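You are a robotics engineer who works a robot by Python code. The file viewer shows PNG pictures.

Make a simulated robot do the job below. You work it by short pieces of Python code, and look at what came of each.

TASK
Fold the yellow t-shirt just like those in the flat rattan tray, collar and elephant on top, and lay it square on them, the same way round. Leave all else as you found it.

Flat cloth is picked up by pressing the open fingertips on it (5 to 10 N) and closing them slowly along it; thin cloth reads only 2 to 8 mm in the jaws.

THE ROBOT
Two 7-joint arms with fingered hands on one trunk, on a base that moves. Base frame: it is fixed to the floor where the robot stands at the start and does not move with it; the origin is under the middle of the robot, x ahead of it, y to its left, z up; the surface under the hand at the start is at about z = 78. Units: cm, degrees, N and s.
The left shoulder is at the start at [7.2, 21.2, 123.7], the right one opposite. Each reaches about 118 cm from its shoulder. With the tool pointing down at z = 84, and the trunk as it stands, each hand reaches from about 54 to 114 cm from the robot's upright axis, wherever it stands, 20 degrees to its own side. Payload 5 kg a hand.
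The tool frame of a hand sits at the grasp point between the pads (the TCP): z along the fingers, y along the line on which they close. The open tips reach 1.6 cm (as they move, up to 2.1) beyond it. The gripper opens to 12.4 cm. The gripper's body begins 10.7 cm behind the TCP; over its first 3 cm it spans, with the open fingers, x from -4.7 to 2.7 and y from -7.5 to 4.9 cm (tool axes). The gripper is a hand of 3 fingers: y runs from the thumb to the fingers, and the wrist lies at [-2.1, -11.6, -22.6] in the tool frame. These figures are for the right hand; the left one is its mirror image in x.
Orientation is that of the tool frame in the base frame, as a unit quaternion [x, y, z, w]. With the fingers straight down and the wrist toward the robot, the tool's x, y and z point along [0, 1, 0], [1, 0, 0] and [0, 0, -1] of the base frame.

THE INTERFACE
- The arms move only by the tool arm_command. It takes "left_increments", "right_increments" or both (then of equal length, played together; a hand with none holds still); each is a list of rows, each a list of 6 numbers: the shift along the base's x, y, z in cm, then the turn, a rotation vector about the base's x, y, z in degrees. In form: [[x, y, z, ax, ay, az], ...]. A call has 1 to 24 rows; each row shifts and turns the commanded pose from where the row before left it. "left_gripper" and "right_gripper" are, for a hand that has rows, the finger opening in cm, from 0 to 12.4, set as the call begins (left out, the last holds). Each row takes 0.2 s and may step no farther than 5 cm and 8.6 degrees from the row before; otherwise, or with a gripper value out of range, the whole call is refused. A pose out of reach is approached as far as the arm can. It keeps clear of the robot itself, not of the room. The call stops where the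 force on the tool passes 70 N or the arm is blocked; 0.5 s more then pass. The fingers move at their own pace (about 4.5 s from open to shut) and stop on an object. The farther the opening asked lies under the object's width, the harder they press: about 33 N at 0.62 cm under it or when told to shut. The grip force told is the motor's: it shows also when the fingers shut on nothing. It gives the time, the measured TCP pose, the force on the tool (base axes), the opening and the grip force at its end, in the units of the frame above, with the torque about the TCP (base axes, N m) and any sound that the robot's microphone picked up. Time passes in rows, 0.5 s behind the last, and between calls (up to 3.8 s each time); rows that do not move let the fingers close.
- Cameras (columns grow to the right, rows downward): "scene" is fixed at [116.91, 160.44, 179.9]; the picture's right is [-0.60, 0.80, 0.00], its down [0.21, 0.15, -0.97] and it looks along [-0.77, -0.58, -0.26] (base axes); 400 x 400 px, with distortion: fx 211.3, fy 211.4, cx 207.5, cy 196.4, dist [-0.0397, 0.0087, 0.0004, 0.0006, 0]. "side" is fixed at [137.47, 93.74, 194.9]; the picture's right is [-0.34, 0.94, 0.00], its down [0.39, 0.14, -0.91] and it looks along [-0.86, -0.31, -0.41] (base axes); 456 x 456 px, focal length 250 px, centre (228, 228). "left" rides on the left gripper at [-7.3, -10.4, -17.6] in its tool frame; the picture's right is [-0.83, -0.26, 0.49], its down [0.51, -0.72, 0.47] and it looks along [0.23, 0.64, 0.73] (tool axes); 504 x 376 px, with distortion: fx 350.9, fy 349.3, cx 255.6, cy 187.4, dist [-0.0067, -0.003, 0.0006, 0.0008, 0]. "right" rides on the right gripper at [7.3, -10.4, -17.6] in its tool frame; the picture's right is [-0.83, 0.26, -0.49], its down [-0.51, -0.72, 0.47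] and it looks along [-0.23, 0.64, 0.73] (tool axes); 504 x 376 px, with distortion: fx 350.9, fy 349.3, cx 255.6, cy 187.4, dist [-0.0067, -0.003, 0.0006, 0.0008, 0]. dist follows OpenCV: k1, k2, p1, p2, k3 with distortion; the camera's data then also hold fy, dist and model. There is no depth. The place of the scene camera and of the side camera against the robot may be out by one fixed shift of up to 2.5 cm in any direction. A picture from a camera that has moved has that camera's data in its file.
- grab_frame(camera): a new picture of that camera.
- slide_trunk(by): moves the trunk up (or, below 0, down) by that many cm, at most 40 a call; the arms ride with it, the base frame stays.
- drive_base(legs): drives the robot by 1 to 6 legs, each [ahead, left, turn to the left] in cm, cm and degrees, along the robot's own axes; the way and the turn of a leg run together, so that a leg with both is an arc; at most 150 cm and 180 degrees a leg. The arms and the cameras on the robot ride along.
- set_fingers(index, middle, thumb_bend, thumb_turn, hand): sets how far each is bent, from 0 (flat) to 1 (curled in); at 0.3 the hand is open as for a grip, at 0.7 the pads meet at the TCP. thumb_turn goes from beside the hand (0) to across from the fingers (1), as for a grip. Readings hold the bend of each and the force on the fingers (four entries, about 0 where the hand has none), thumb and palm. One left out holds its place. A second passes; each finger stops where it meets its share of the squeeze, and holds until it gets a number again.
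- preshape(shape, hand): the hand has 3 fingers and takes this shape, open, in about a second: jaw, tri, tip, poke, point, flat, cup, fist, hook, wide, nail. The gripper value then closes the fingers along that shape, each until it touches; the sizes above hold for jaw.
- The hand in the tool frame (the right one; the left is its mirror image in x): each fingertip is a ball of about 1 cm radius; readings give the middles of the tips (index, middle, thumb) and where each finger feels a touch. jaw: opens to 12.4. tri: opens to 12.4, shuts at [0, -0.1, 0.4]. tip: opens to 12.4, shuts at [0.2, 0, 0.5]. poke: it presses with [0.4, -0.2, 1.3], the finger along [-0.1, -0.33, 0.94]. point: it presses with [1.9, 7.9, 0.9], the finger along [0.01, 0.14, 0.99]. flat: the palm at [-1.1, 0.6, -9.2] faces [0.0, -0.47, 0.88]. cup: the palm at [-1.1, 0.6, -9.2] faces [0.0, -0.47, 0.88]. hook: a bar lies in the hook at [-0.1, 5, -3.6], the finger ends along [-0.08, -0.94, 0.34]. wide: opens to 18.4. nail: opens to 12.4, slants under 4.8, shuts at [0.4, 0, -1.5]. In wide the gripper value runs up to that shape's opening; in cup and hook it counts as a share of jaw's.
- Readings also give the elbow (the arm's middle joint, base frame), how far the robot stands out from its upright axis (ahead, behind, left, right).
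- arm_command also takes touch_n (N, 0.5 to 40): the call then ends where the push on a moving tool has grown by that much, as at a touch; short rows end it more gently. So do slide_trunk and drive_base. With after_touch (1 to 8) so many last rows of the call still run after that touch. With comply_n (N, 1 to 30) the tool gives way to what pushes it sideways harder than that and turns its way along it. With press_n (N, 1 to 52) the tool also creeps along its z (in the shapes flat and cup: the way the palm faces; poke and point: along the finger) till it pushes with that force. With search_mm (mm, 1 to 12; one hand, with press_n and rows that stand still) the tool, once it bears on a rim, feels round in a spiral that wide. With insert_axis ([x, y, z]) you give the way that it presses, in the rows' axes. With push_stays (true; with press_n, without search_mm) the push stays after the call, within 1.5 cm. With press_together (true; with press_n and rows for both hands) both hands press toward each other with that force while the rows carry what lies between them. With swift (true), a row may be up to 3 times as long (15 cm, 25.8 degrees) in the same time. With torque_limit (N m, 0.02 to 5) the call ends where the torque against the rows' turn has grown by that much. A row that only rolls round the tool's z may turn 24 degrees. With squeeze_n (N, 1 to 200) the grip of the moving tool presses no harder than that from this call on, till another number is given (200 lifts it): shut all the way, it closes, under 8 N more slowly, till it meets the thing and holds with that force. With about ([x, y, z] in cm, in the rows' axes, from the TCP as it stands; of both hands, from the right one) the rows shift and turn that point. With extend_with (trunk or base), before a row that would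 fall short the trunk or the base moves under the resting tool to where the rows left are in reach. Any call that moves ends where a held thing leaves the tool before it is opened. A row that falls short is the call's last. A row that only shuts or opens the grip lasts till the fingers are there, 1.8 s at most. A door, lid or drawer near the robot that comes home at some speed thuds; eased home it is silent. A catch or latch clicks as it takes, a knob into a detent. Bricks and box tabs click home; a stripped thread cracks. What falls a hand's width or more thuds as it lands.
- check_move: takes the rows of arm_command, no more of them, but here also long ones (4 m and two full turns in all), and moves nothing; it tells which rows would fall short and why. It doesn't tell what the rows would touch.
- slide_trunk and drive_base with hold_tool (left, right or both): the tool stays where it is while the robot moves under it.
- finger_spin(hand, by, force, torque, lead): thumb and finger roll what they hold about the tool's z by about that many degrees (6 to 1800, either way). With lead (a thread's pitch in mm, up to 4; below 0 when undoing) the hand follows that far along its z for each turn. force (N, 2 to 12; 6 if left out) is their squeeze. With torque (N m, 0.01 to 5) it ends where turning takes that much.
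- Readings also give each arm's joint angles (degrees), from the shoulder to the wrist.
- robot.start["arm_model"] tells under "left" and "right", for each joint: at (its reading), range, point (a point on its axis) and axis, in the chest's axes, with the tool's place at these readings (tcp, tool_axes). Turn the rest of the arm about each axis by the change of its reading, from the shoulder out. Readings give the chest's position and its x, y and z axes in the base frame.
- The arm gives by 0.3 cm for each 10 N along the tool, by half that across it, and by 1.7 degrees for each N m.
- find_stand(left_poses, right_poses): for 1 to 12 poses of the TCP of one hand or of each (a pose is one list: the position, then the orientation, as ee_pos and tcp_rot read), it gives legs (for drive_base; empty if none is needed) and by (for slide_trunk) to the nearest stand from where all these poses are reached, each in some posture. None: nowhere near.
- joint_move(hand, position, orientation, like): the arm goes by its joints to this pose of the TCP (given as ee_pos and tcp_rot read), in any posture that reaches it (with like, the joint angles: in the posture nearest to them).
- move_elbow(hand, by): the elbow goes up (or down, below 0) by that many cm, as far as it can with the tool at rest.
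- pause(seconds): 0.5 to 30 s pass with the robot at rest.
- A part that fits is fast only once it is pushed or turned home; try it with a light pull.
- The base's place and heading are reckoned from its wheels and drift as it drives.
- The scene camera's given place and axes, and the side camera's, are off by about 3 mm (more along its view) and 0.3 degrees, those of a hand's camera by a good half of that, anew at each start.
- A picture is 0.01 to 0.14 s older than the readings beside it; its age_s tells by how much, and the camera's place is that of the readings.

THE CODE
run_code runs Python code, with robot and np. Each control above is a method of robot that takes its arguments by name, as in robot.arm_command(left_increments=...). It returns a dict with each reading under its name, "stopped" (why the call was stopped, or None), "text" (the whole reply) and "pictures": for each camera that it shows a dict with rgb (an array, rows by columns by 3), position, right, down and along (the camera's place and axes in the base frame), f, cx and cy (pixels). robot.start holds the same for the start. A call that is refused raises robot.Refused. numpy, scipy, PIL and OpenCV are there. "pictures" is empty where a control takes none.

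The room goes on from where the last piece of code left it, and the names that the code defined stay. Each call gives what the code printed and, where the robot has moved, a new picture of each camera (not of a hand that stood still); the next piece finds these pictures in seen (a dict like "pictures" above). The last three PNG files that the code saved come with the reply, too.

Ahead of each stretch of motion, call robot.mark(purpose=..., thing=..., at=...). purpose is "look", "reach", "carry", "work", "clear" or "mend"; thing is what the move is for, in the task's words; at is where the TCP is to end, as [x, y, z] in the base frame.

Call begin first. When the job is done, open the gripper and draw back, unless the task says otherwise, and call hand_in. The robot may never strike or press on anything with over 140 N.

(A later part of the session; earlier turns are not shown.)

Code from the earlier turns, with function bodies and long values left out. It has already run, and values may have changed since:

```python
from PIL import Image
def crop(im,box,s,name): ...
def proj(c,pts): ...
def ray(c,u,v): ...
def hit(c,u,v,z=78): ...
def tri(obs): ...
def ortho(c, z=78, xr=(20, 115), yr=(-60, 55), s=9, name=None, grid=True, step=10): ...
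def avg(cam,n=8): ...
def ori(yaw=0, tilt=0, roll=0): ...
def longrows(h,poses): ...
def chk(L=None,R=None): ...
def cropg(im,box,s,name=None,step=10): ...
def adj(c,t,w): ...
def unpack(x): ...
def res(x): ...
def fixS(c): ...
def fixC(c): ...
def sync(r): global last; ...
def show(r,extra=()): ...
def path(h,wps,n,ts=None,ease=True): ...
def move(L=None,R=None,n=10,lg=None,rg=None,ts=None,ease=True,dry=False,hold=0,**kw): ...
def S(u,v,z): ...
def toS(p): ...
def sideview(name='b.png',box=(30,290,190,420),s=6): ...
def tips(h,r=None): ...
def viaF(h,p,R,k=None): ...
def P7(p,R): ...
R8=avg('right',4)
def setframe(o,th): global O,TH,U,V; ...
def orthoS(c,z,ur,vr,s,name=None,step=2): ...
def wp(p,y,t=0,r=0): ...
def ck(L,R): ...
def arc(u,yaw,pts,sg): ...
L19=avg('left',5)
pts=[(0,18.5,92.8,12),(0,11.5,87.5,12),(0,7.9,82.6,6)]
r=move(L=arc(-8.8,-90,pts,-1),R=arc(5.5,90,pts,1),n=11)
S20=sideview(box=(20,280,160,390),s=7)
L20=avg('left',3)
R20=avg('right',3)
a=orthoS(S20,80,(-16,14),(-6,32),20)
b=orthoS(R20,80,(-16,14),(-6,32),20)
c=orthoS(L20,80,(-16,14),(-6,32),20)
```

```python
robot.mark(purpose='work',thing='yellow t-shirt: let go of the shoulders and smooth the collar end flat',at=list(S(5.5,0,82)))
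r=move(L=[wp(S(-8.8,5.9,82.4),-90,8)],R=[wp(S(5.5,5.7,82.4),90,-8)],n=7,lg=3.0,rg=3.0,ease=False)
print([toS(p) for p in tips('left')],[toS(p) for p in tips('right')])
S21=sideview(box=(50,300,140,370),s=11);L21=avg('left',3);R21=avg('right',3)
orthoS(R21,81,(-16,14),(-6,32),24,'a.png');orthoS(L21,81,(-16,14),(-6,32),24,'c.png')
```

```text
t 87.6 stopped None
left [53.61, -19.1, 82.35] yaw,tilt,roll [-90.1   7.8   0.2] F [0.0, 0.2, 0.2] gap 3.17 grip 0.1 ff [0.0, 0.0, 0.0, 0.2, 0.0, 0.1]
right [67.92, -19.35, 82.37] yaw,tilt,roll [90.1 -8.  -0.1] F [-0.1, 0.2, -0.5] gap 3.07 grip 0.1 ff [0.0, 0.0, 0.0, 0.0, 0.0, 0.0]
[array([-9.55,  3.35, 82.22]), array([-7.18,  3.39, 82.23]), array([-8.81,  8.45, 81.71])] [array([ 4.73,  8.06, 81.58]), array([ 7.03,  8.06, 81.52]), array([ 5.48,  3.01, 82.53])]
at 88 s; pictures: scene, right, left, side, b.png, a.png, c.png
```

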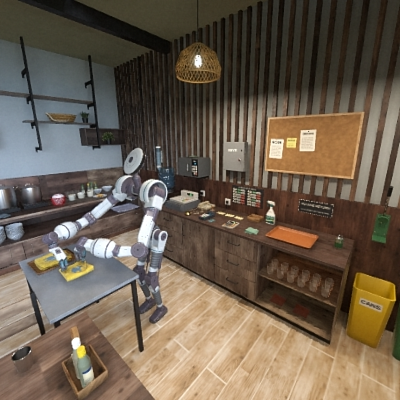

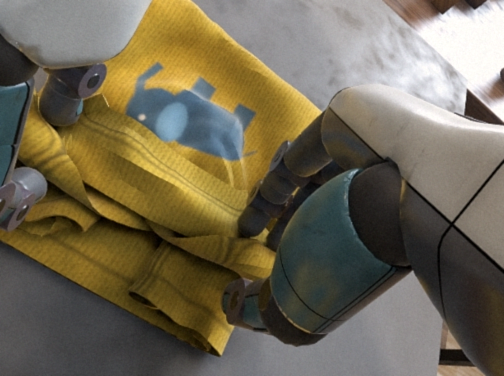

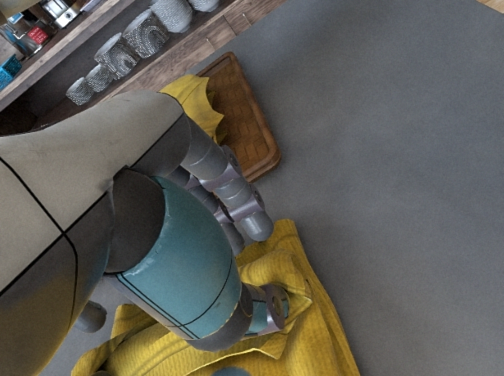

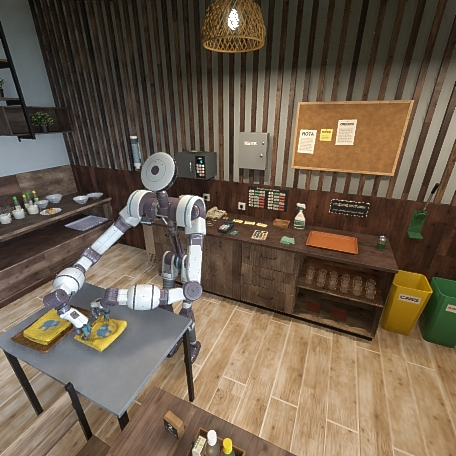

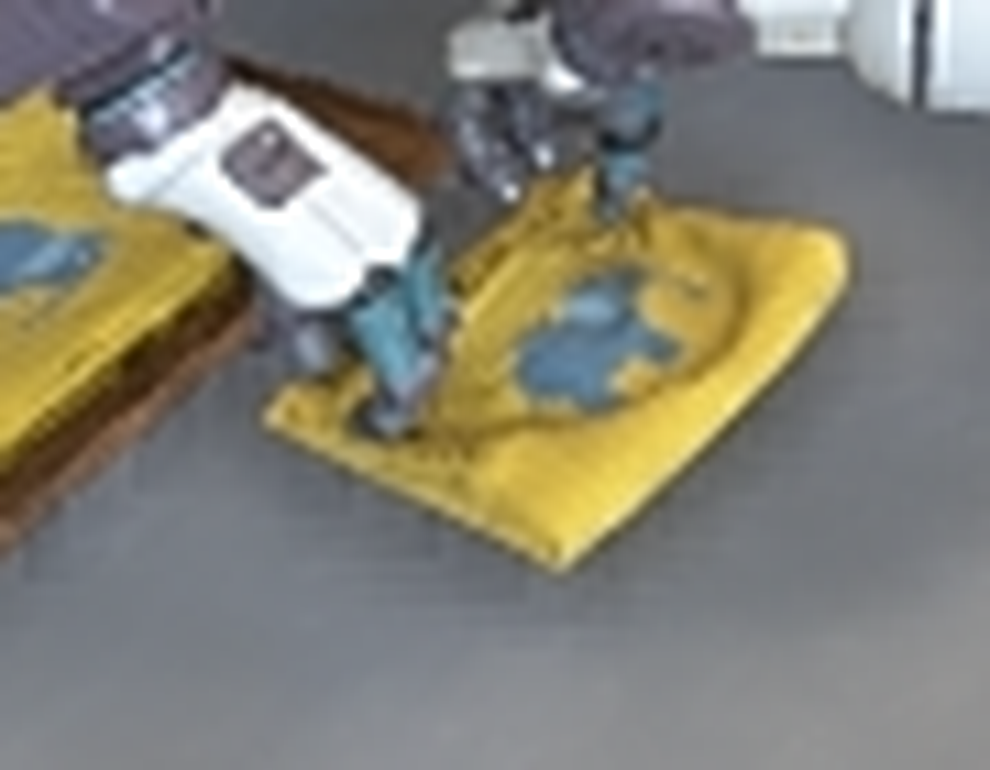

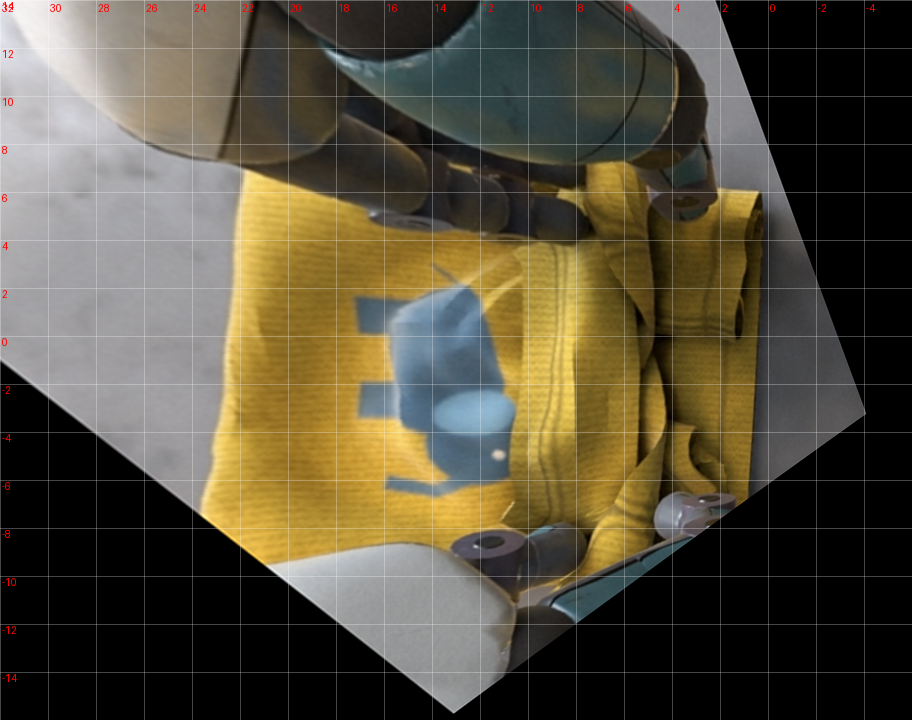

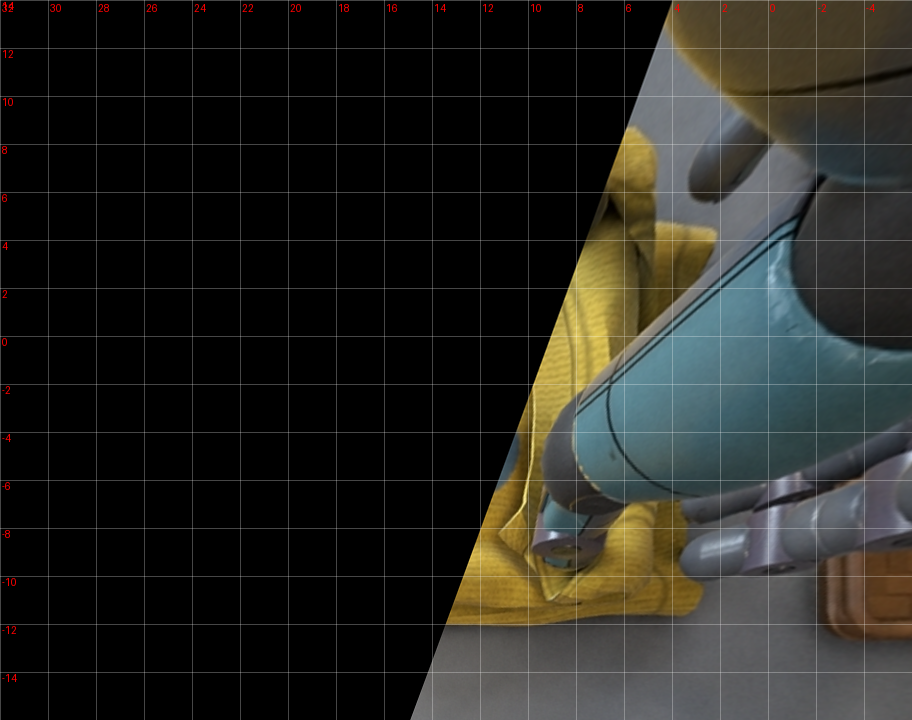

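```python
a=cropg(R20['rgb'],(60,60,270,240),5);b=cropg(R21['rgb'],(60,40,270,220),5);a.save('a.png');b.save('b.png');cropg(L21['rgb'],(150,200,370,376),5,'c.png')
```

```text
at 88 s; pictures: a.png, b.png, c.png
```

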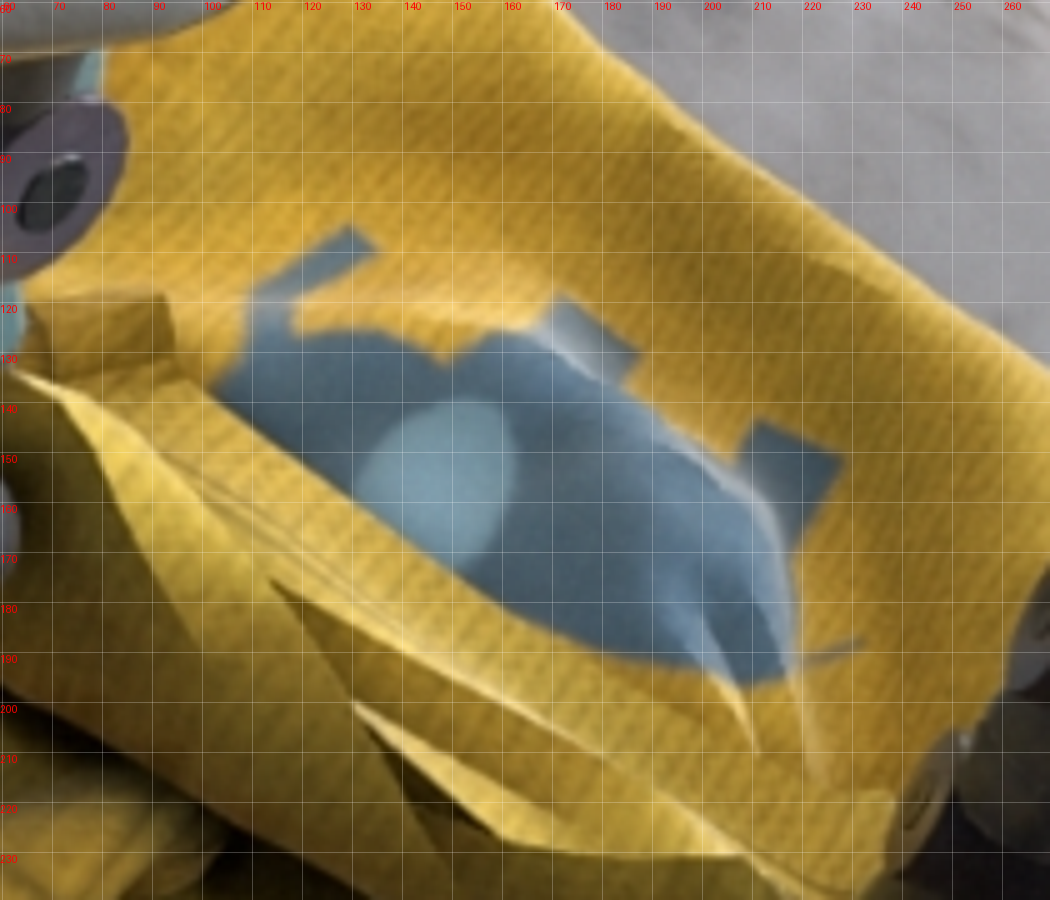

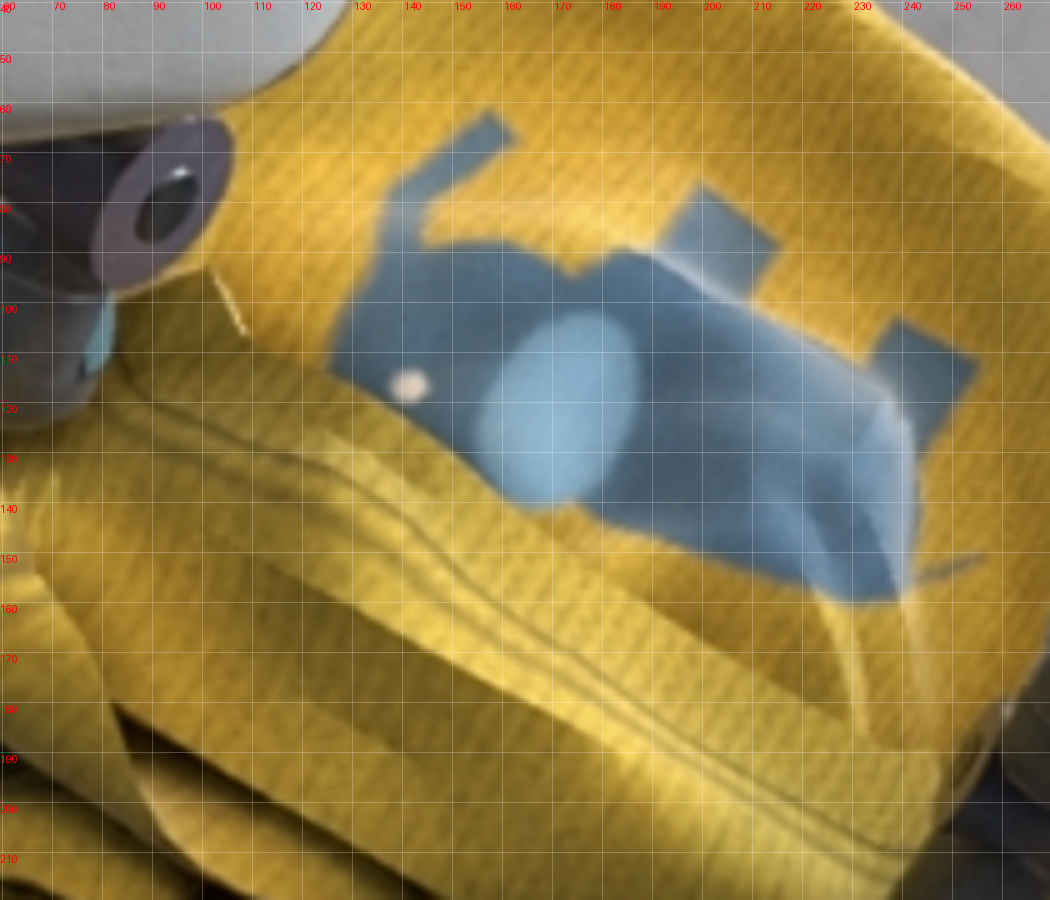

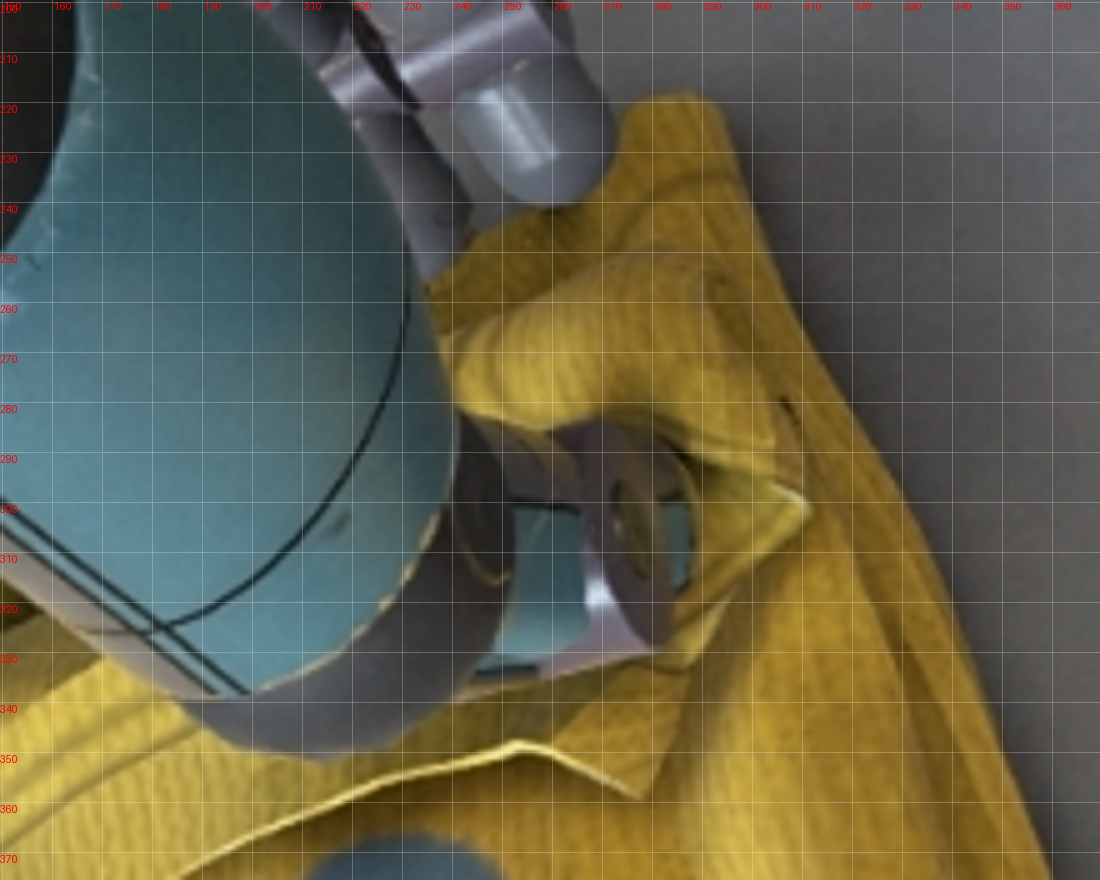

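```python
for nm,o in {'trunk':[(R20,129.5,105),(R21,157,62)],'leg1':[(R20,171,118),(R21,199.5,76)],'leg2':[(R20,228,152),(R21,255,112.5)],'tail':[(R20,232,188),(R21,256,151)],'coltip':[(R21,101,93),(L21,277.5,359)],'colbend':[(R21,109,107),(L21,254,349)]}.items():
    p,e=tri(o);print(nm,toS(p),e)
print([toS(hit(R21,246,190,z)) for z in(79.5,80,80.5,81)])
```

```text
trunk [-6.43 16.12 80.79] [array([0.6, 0.3]), array([-0.5, -0.3])]
leg1 [-3.47 17.11 80.99] [array([1. , 0.5]), array([-1. , -0.5])]
leg2 [ 1.54 16.97 81.22] [array([0.5, 0.2]), array([-0.5, -0.3])]
tail [ 2.99 14.12 80.84] [array([0.4, 0.2]), array([-0.4, -0.2])]
coltip [-7.95 11.22 80.75] [array([-2.8, -0. ]), array([-1.9,  2.7])]
colbend [-6.92 10.37 81.18] [array([-2.7,  0. ]), array([-1.8,  2.4])]
[array([ 3.89, 11.54, 79.5 ]), array([ 3.76, 11.23, 80.  ]), array([ 3.63, 10.91, 80.5 ]), array([ 3.51, 10.6 , 81.  ])]
at 88 s; pictures: none, as the robot has not moved
```

```python
def both(seq,ul=-8.2,ur=4.9):
    L=[viaF('left',S(ul,v,z),ori(-90,t),2) for v,z,t in seq];R=[viaF('right',S(ur,v,z-.15),ori(90,-t)) for v,z,t in seq];return L,R
Lw,Rw=both([(9.3,83.2,14),(12.6,82.8,20),(12.9,81.1,22),(9.5,81.0,22),(6,81.05,22)])
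ts=[.14,.36,.52,.76,1]
move(L=Lw,R=Rw,n=17,ts=ts,dry=True)
r=move(L=Lw,R=Rw,n=17,ts=ts)
S22=sideview(box=(50,300,140,370),s=11);L22=avg('left',3);R22=avg('right',3)
orthoS(R22,80.5,(-16,14),(-6,32),24,'a.png')
```

```text
left_increments max step 1.31 2.22
right_increments max step 1.31 2.14
every row is in reach
t 91.8 stopped None
left [54.14, -21.29, 82.26] yaw,tilt,roll [-89.9  21.9  -0.2] F [0.1, 0.6, 0.0] gap 3.1 grip 0.1 ff [0.0, 0.1, 0.0, 0.0, 0.0, 0.1]
right [66.96, -21.17, 82.23] yaw,tilt,roll [ 89.6 -21.7   0. ] F [0.1, -0.2, -0.4] gap 3.06 grip 0.0 ff [0.0, 0.1, 0.1, 0.1, 0.1, 0.1]
at 92 s; pictures: scene, right, left, side, b.png, a.png
```

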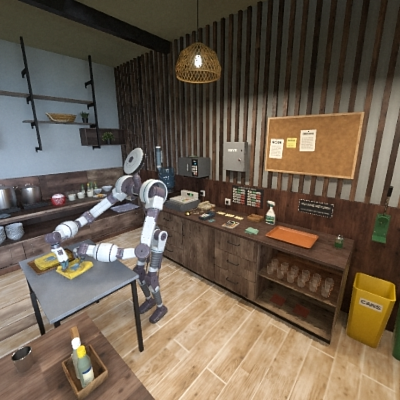

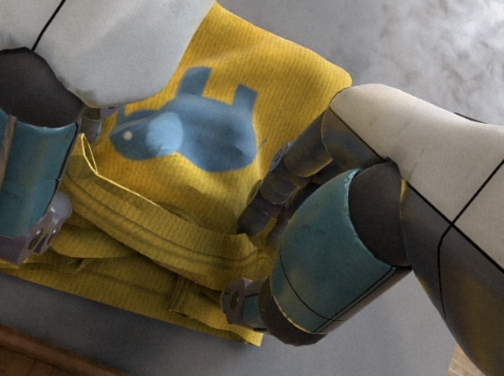

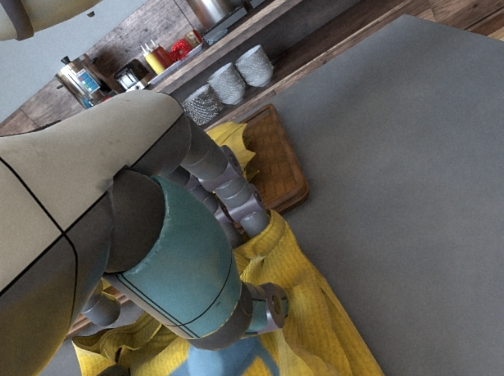

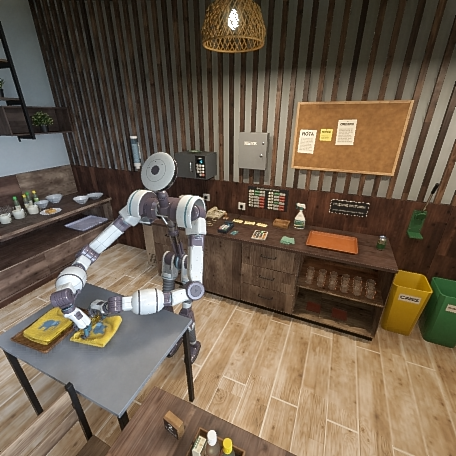

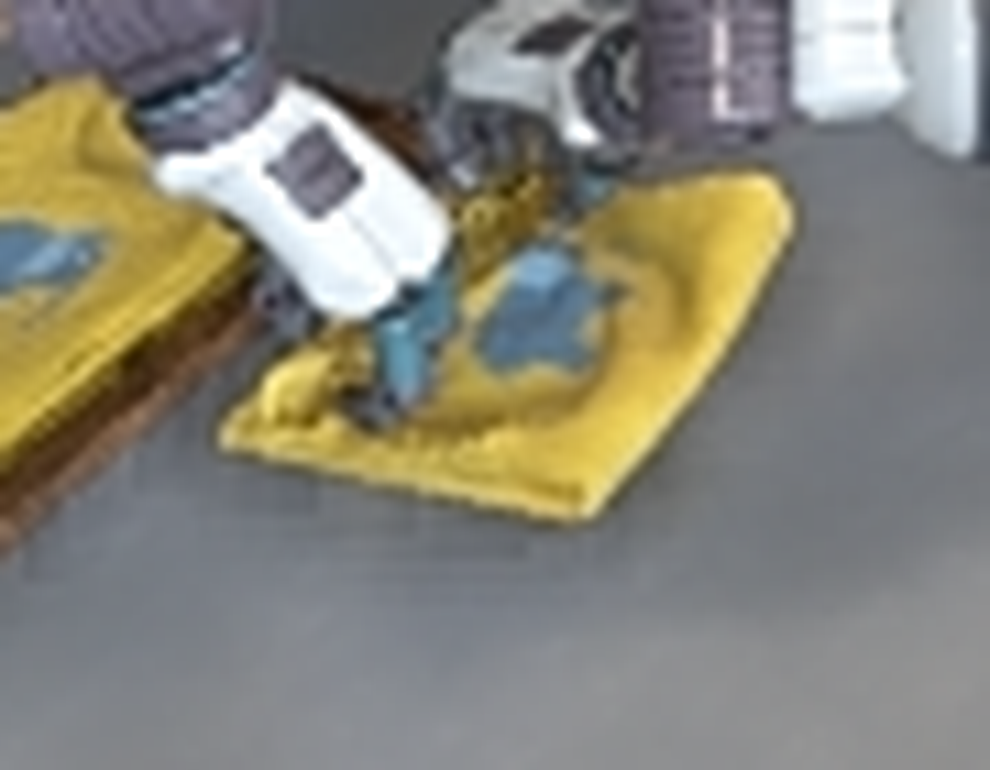

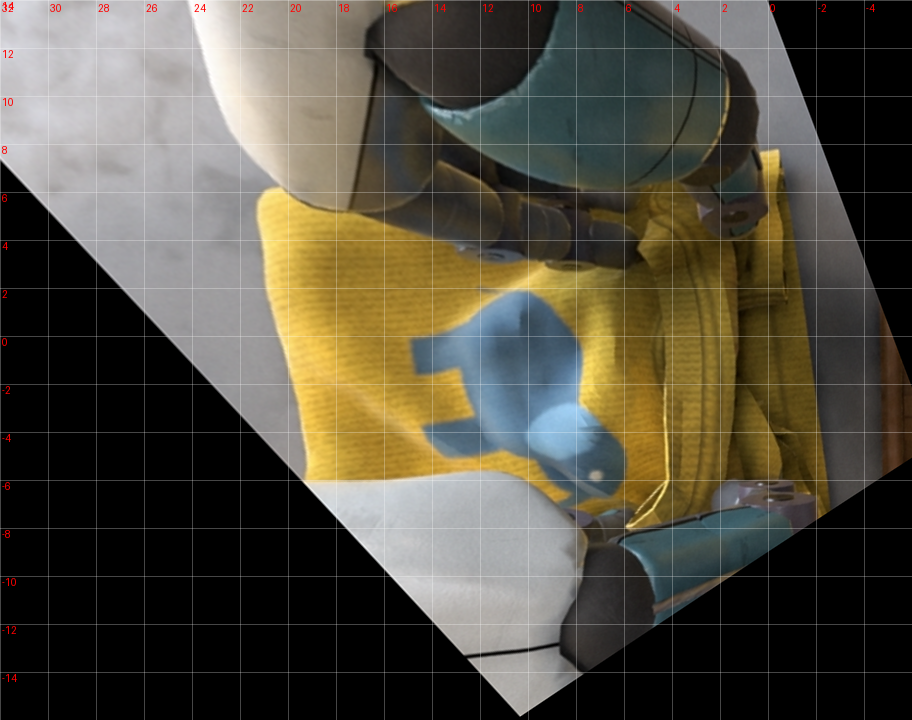

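```python
cropg(R22['rgb'],(0,80,300,376),3,'a.png',step=20);cropg(L22['rgb'],(60,170,390,376),3,'b.png',step=20)
C22=fixC(avg('scene',4));crop(C22['rgb'],(45,245,105,295),16,'c.png')
print([toS(p) for p in tips('left')],[toS(p) for p in tips('right')])
```

```text
[array([-9.01,  1.2 , 82.76]), array([-6.64,  1.24, 82.74]), array([-8.3 ,  6.02, 81.02])] [array([ 3.78,  6.  , 80.9 ]), array([ 6.08,  5.96, 80.83]), array([ 4.49,  1.3 , 83.01])]
at 92 s; pictures: a.png, b.png, c.png
```

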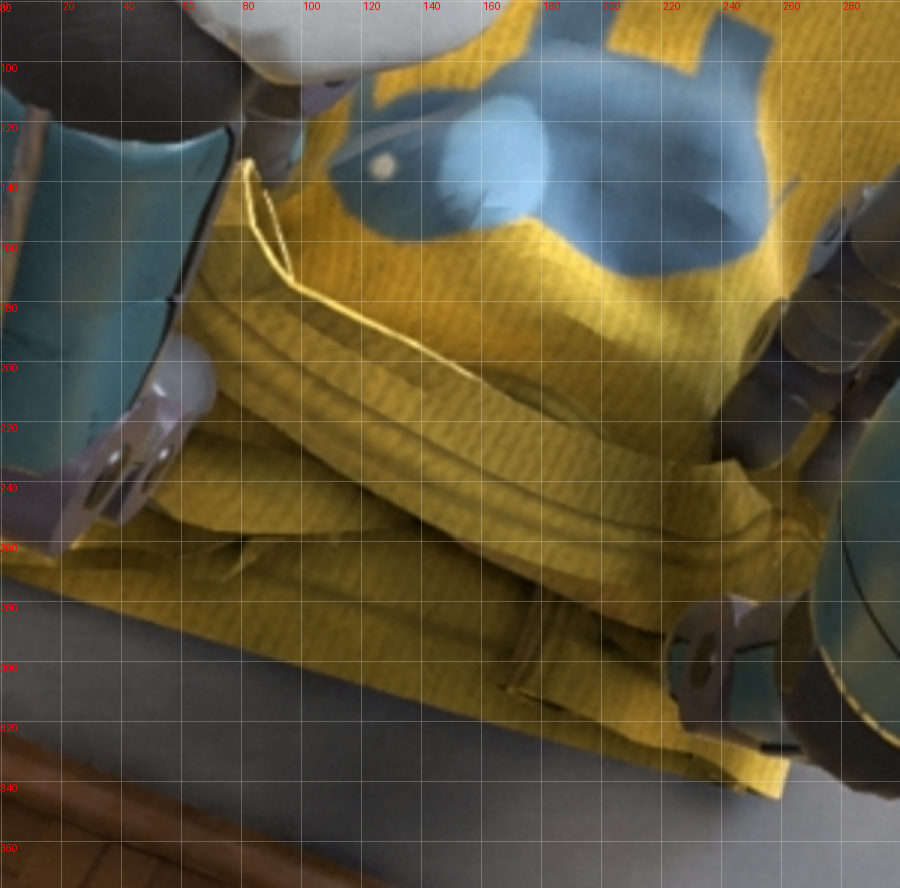

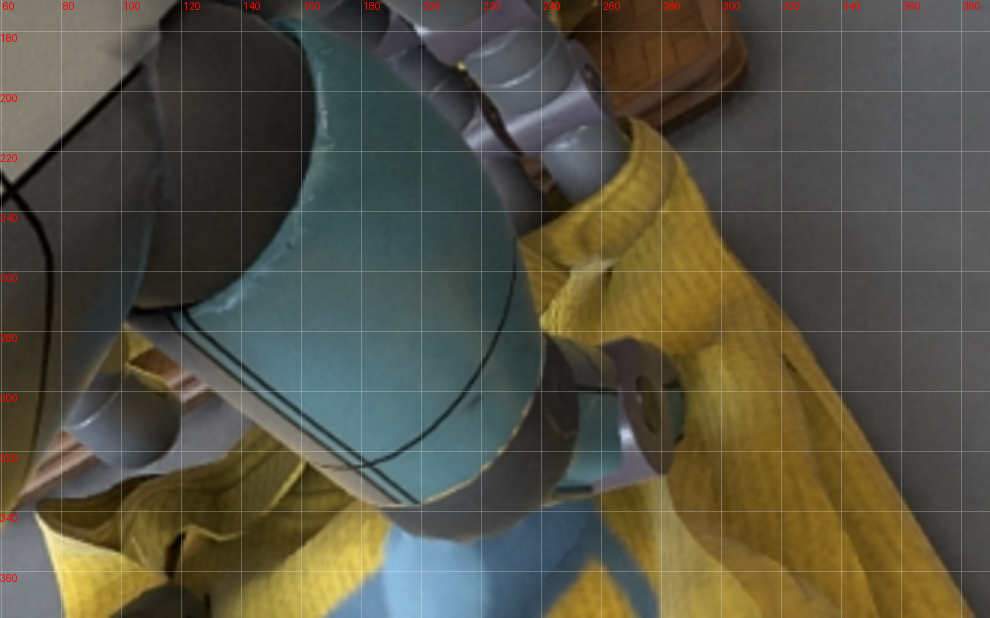

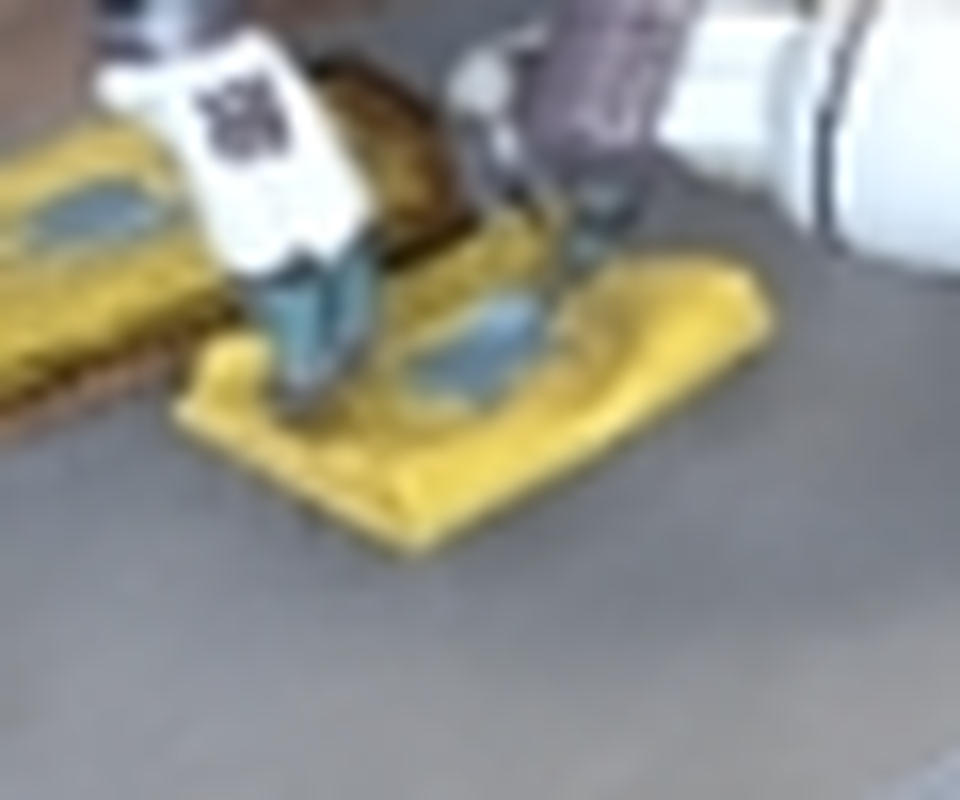

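```python
Lw=[viaF('left',S(-8.1,5.6,81.8),ori(-90,33),2),viaF('left',S(-7.5,1.5,81.8),ori(-90,36),2),viaF('left',S(-7.0,-2.2,81.6),ori(-90,36),2)]
Rw=[viaF('right',S(5.1,5.6,81.3),ori(90,-33)),viaF('right',S(5.7,2.2,81.3),ori(90,-36)),viaF('right',S(6.3,-0.8,81.2),ori(90,-36))]
ts=[.3,.66,1]
move(L=Lw,R=Rw,n=11,ts=ts,dry=True)
r=move(L=Lw,R=Rw,n=11,ts=ts)
S23=sideview(box=(45,295,135,365),s=11);L23=avg('left',3);R23=avg('right',3)
orthoS(R23,80.3,(-16,14),(-8,30),24,'a.png')
```

```text
left_increments max step 1.66 3.46
right_increments max step 1.38 3.54
every row is in reach
t 94.6 stopped None
left [55.44, -29.23, 83.33] yaw,tilt,roll [-90.1  36.4  -0.1] F [0.0, -0.3, 0.2] gap 3.1 grip 0.0 ff [0.1, 0.0, 0.1, 0.0, 0.0, 0.0]
right [68.36, -27.48, 83.04] yaw,tilt,roll [ 90.3 -36.2  -0. ] F [-0.1, -0.1, -0.3] gap 3.06 grip 0.0 ff [0.0, 0.0, 0.1, 0.0, 0.0, 0.0]
at 95 s; pictures: scene, right, left, side, b.png, a.png
```

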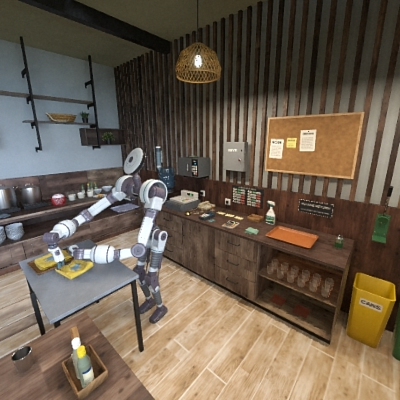

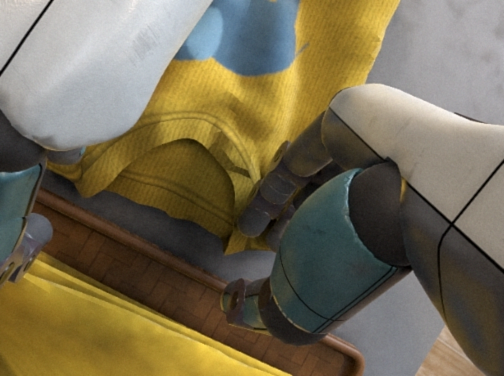

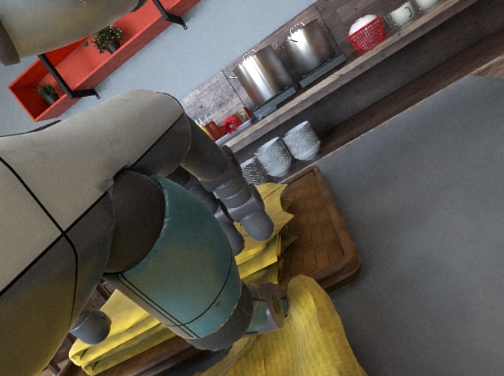

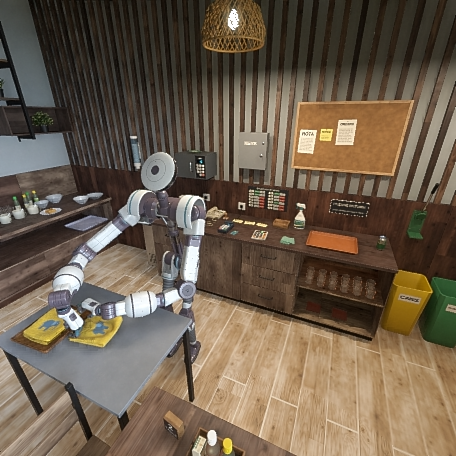

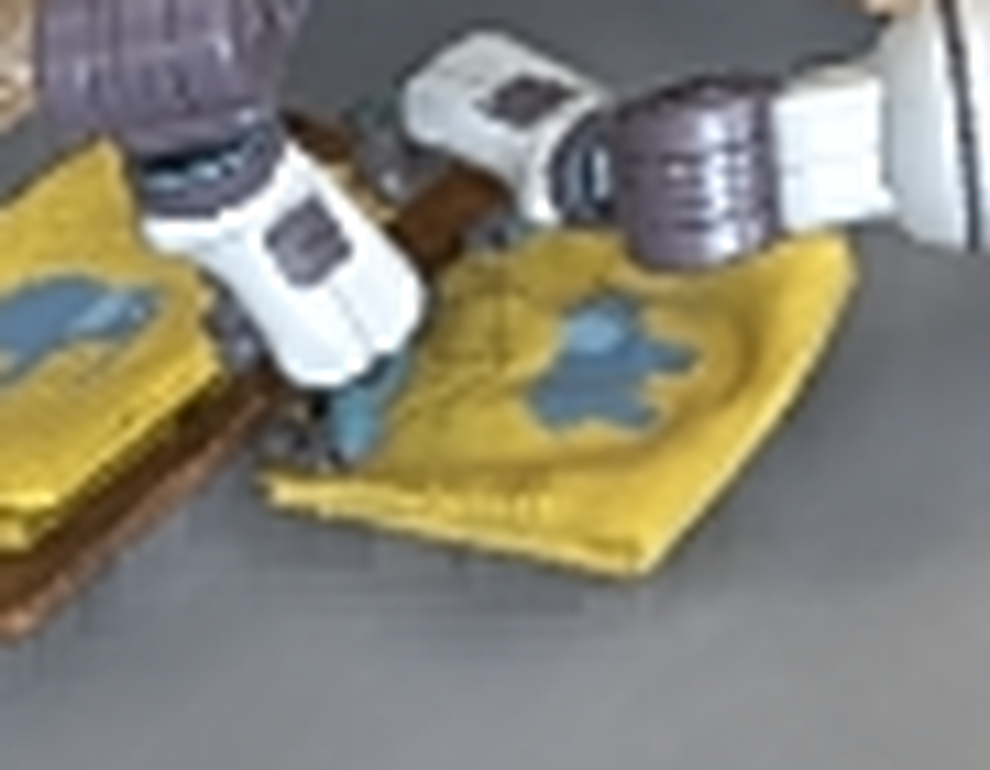

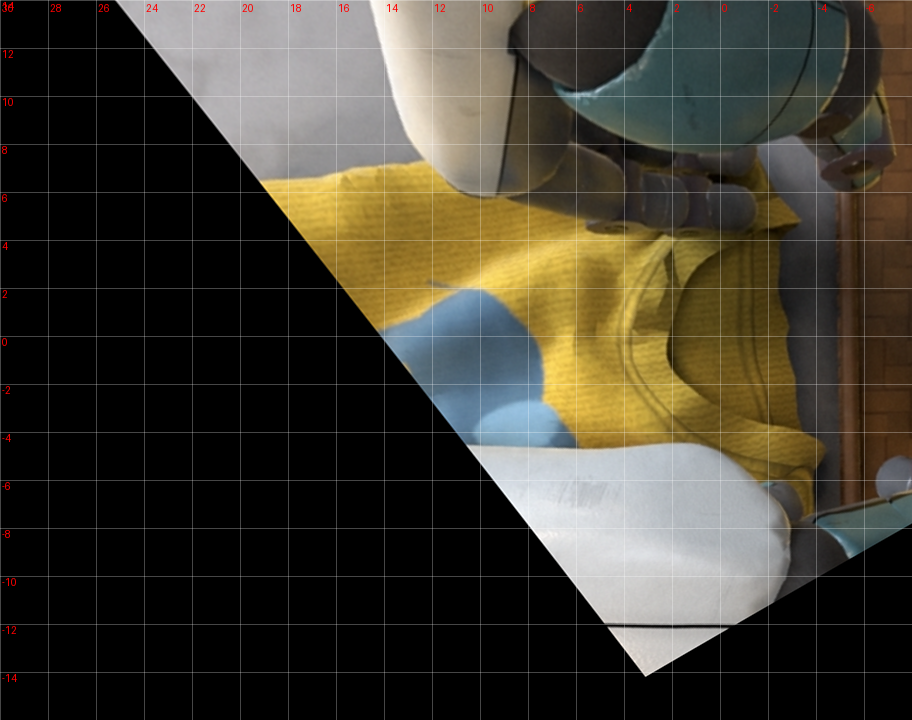

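```python
robot.mark(purpose='reach',thing='folded yellow t-shirt (collar end)',at=[68,-19,88])
r=move(L=[wp((55.4,-28.5,86.5),-88,28),wp((55,-22.5,90),-78,0)],R=[wp((68.4,-27,86.3),92,-28),wp((69,-19.5,90),102,0)],n=10,ts=[.35,1]);show(r,('elbow','joint angles'))
S24=sideview(box=(45,295,135,365),s=11);L24=avg('left',4);R24=avg('right',4)
setframe((63.4,-27.0),12)
a=orthoS(R24,80.2,(-15,15),(-6,29),20);b=orthoS(L24,80.2,(-15,15),(-6,29),20);Image.fromarray(np.hstack([a,b])).save('a.png')
orthoS(S24,80.2,(-15,15),(-6,29),24,'c.png')
```

```text
t 97.1 stopped None
left [55.0, -22.43, 90.07] yaw,tilt,roll [-77.9   0.2  -0. ] F [-0.1, 0.0, 0.0] gap 3.1 grip 0.0 ff [0.0, 0.1, 0.0, 0.0, 0.0, 0.0]
right [68.97, -19.45, 90.01] yaw,tilt,roll [101.9  -0.   -0.1] F [0.0, 0.1, -0.2] gap 3.06 grip 0.0 ff [0.1, 0.0, 0.0, 0.1, 0.0, 0.0]
t 97.1 stopped None
left [55.0, -22.43, 90.07] yaw,tilt,roll [-77.9   0.2  -0. ] F [-0.1, 0.0, 0.0] gap 3.1 grip 0.0 ff [0.0, 0.1, 0.0, 0.0, 0.0, 0.0] ('elbow', [33.39, 26.0, 99.48]) ('joint angles', [50.2, 9.4, -55.9, 98.6, 47.9, -74.7, -14.6])
right [68.97, -19.45, 90.01] yaw,tilt,roll [101.9  -0.   -0.1] F [0.0, 0.1, -0.2] gap 3.06 grip 0.0 ff [0.1, 0.0, 0.0, 0.1, 0.0, 0.0] ('elbow', [32.49, -47.0, 108.92]) ('joint angles', [56.6, 35.5, -42.1, 79.6, 87.4, -87.9, -74.4])
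at 97 s; pictures: scene, right, left, side, b.png, a.png, c.png
```

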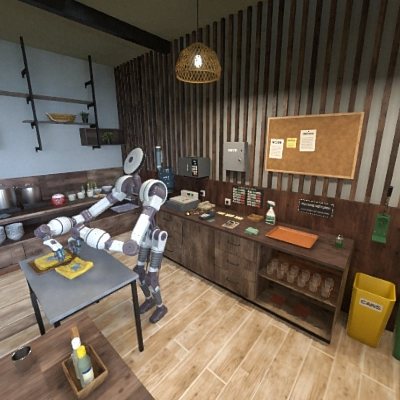

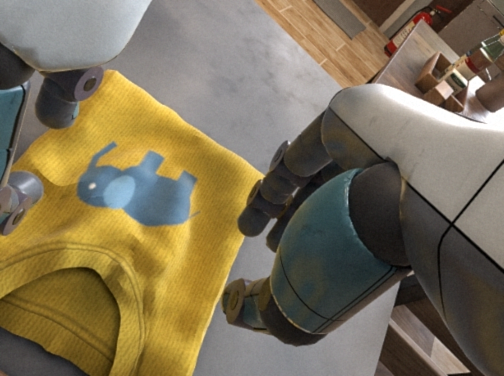

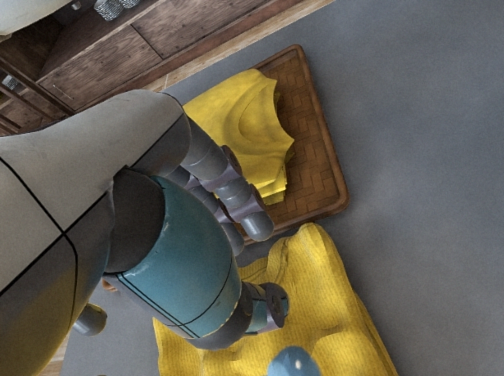

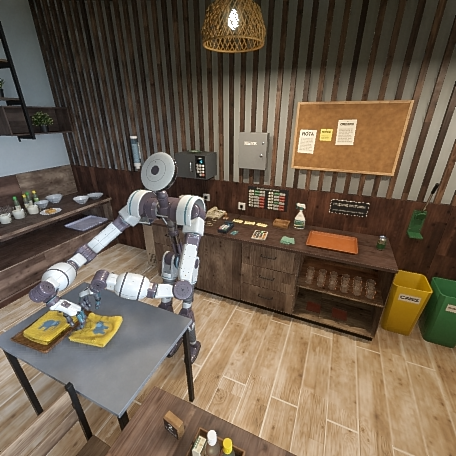

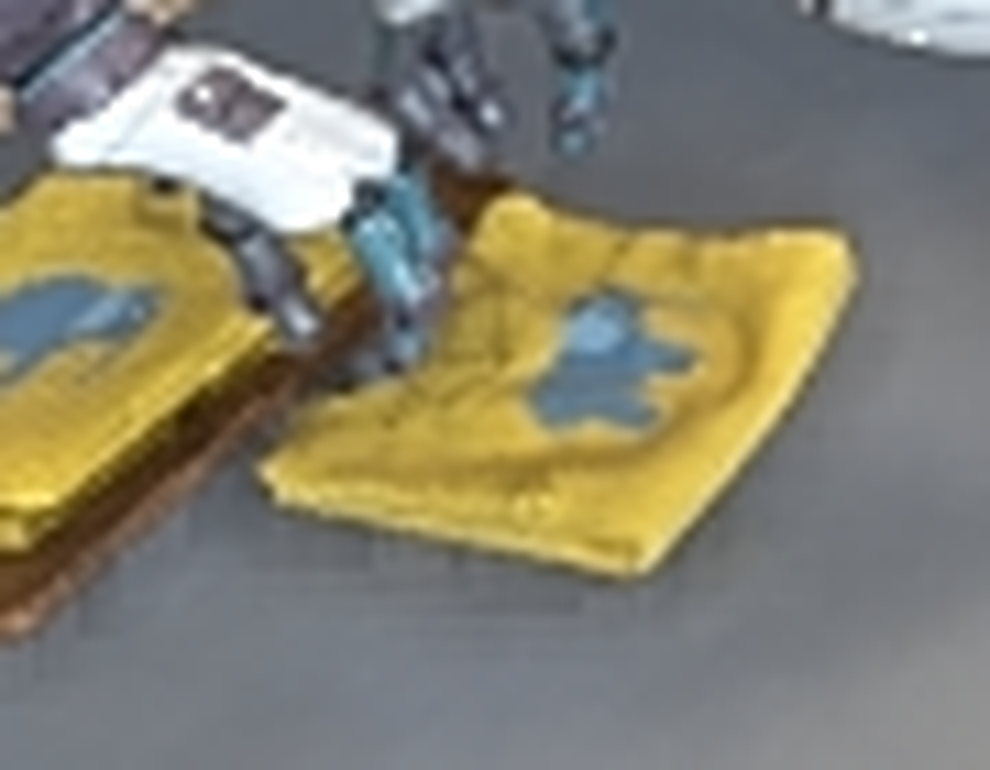

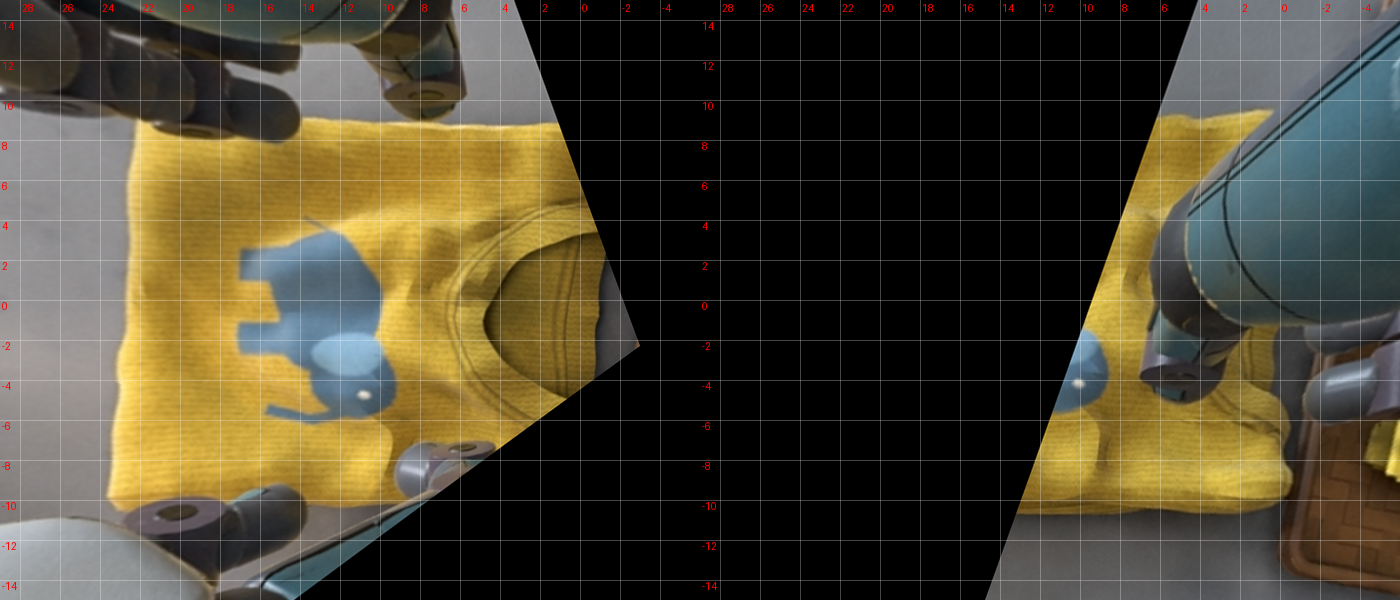

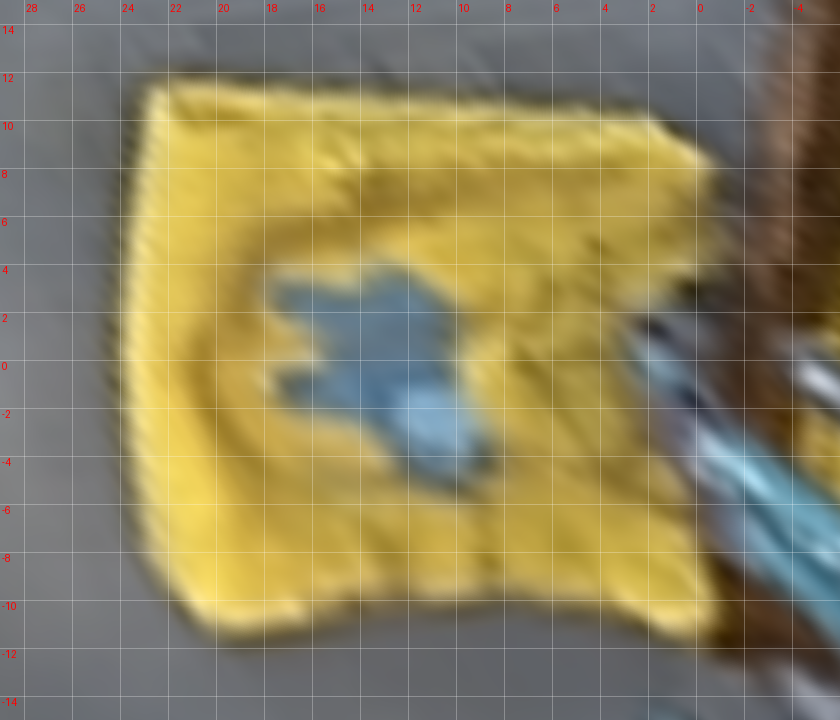

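```python
cropg(L24['rgb'],(170,30,360,240),5,'a.png');cropg(R8['rgb'],(300,260,460,376),6,'b.png')
def carry(yl0,yr0,shift=(0,0),dz=0):
    sh=np.array([*shift,dz]);L=[];R=[]
    c0=S(-0.5,6.9,0)
    for c,rot,z in [(c0,0,80),(c0+[0,5,0],0,100),((72,-30,0),-50,104),((77,-42.7,0),-98.5,103),((68,-43.3,0),-98.5,93),((61,-43.7,0),-98.5,84)]:
        a=np.radians(12+rot);u=np.array([np.cos(a),np.sin(a),0]);c=np.array(c,float)+[0,0,z]-sh
        L.append(wp(c-7.1*u,yl0+rot));R.append(wp(c+7.1*u,yr0+rot))
    return L,R
for sh in [(0,0),(0,-15),(0,-25),(0,-35),(-10,-25)]:
    print(sh);ck(*carry(-78,102,sh))
```

```text
(0, 0)
left hand would fall short: row 4, 5, 6 (row 4: joint 2 at its end (1 is at the shoulder); short by 8.5 cm and 28.0 degrees; the last pose is in reach with the trunk moved by -30.0 cm; with extend_with the robot looks for a place from which the rows are in reach)
--
(0, -15)
left hand would fall short: row 4, 5 (row 4: the arm is stretched; short by 3.5 cm and 11.0 degrees; the last pose is in reach with the trunk moved by -5.0 cm; with extend_with the robot looks for a place from which the rows are in reach)
--
(0, -25)
every row is in reach
--
(0, -35)
every row is in reach
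--
(-10, -25)
left hand would fall short: row 4, 5, 6 (row 4: the arm is stretched; short by 8.3 cm and 28.0 degrees; another posture of the arm reaches the last pose; with extend_with the robot looks for a place from which the rows are in reach)
--
at 97 s; pictures: scene, side, a.png, b.png
```

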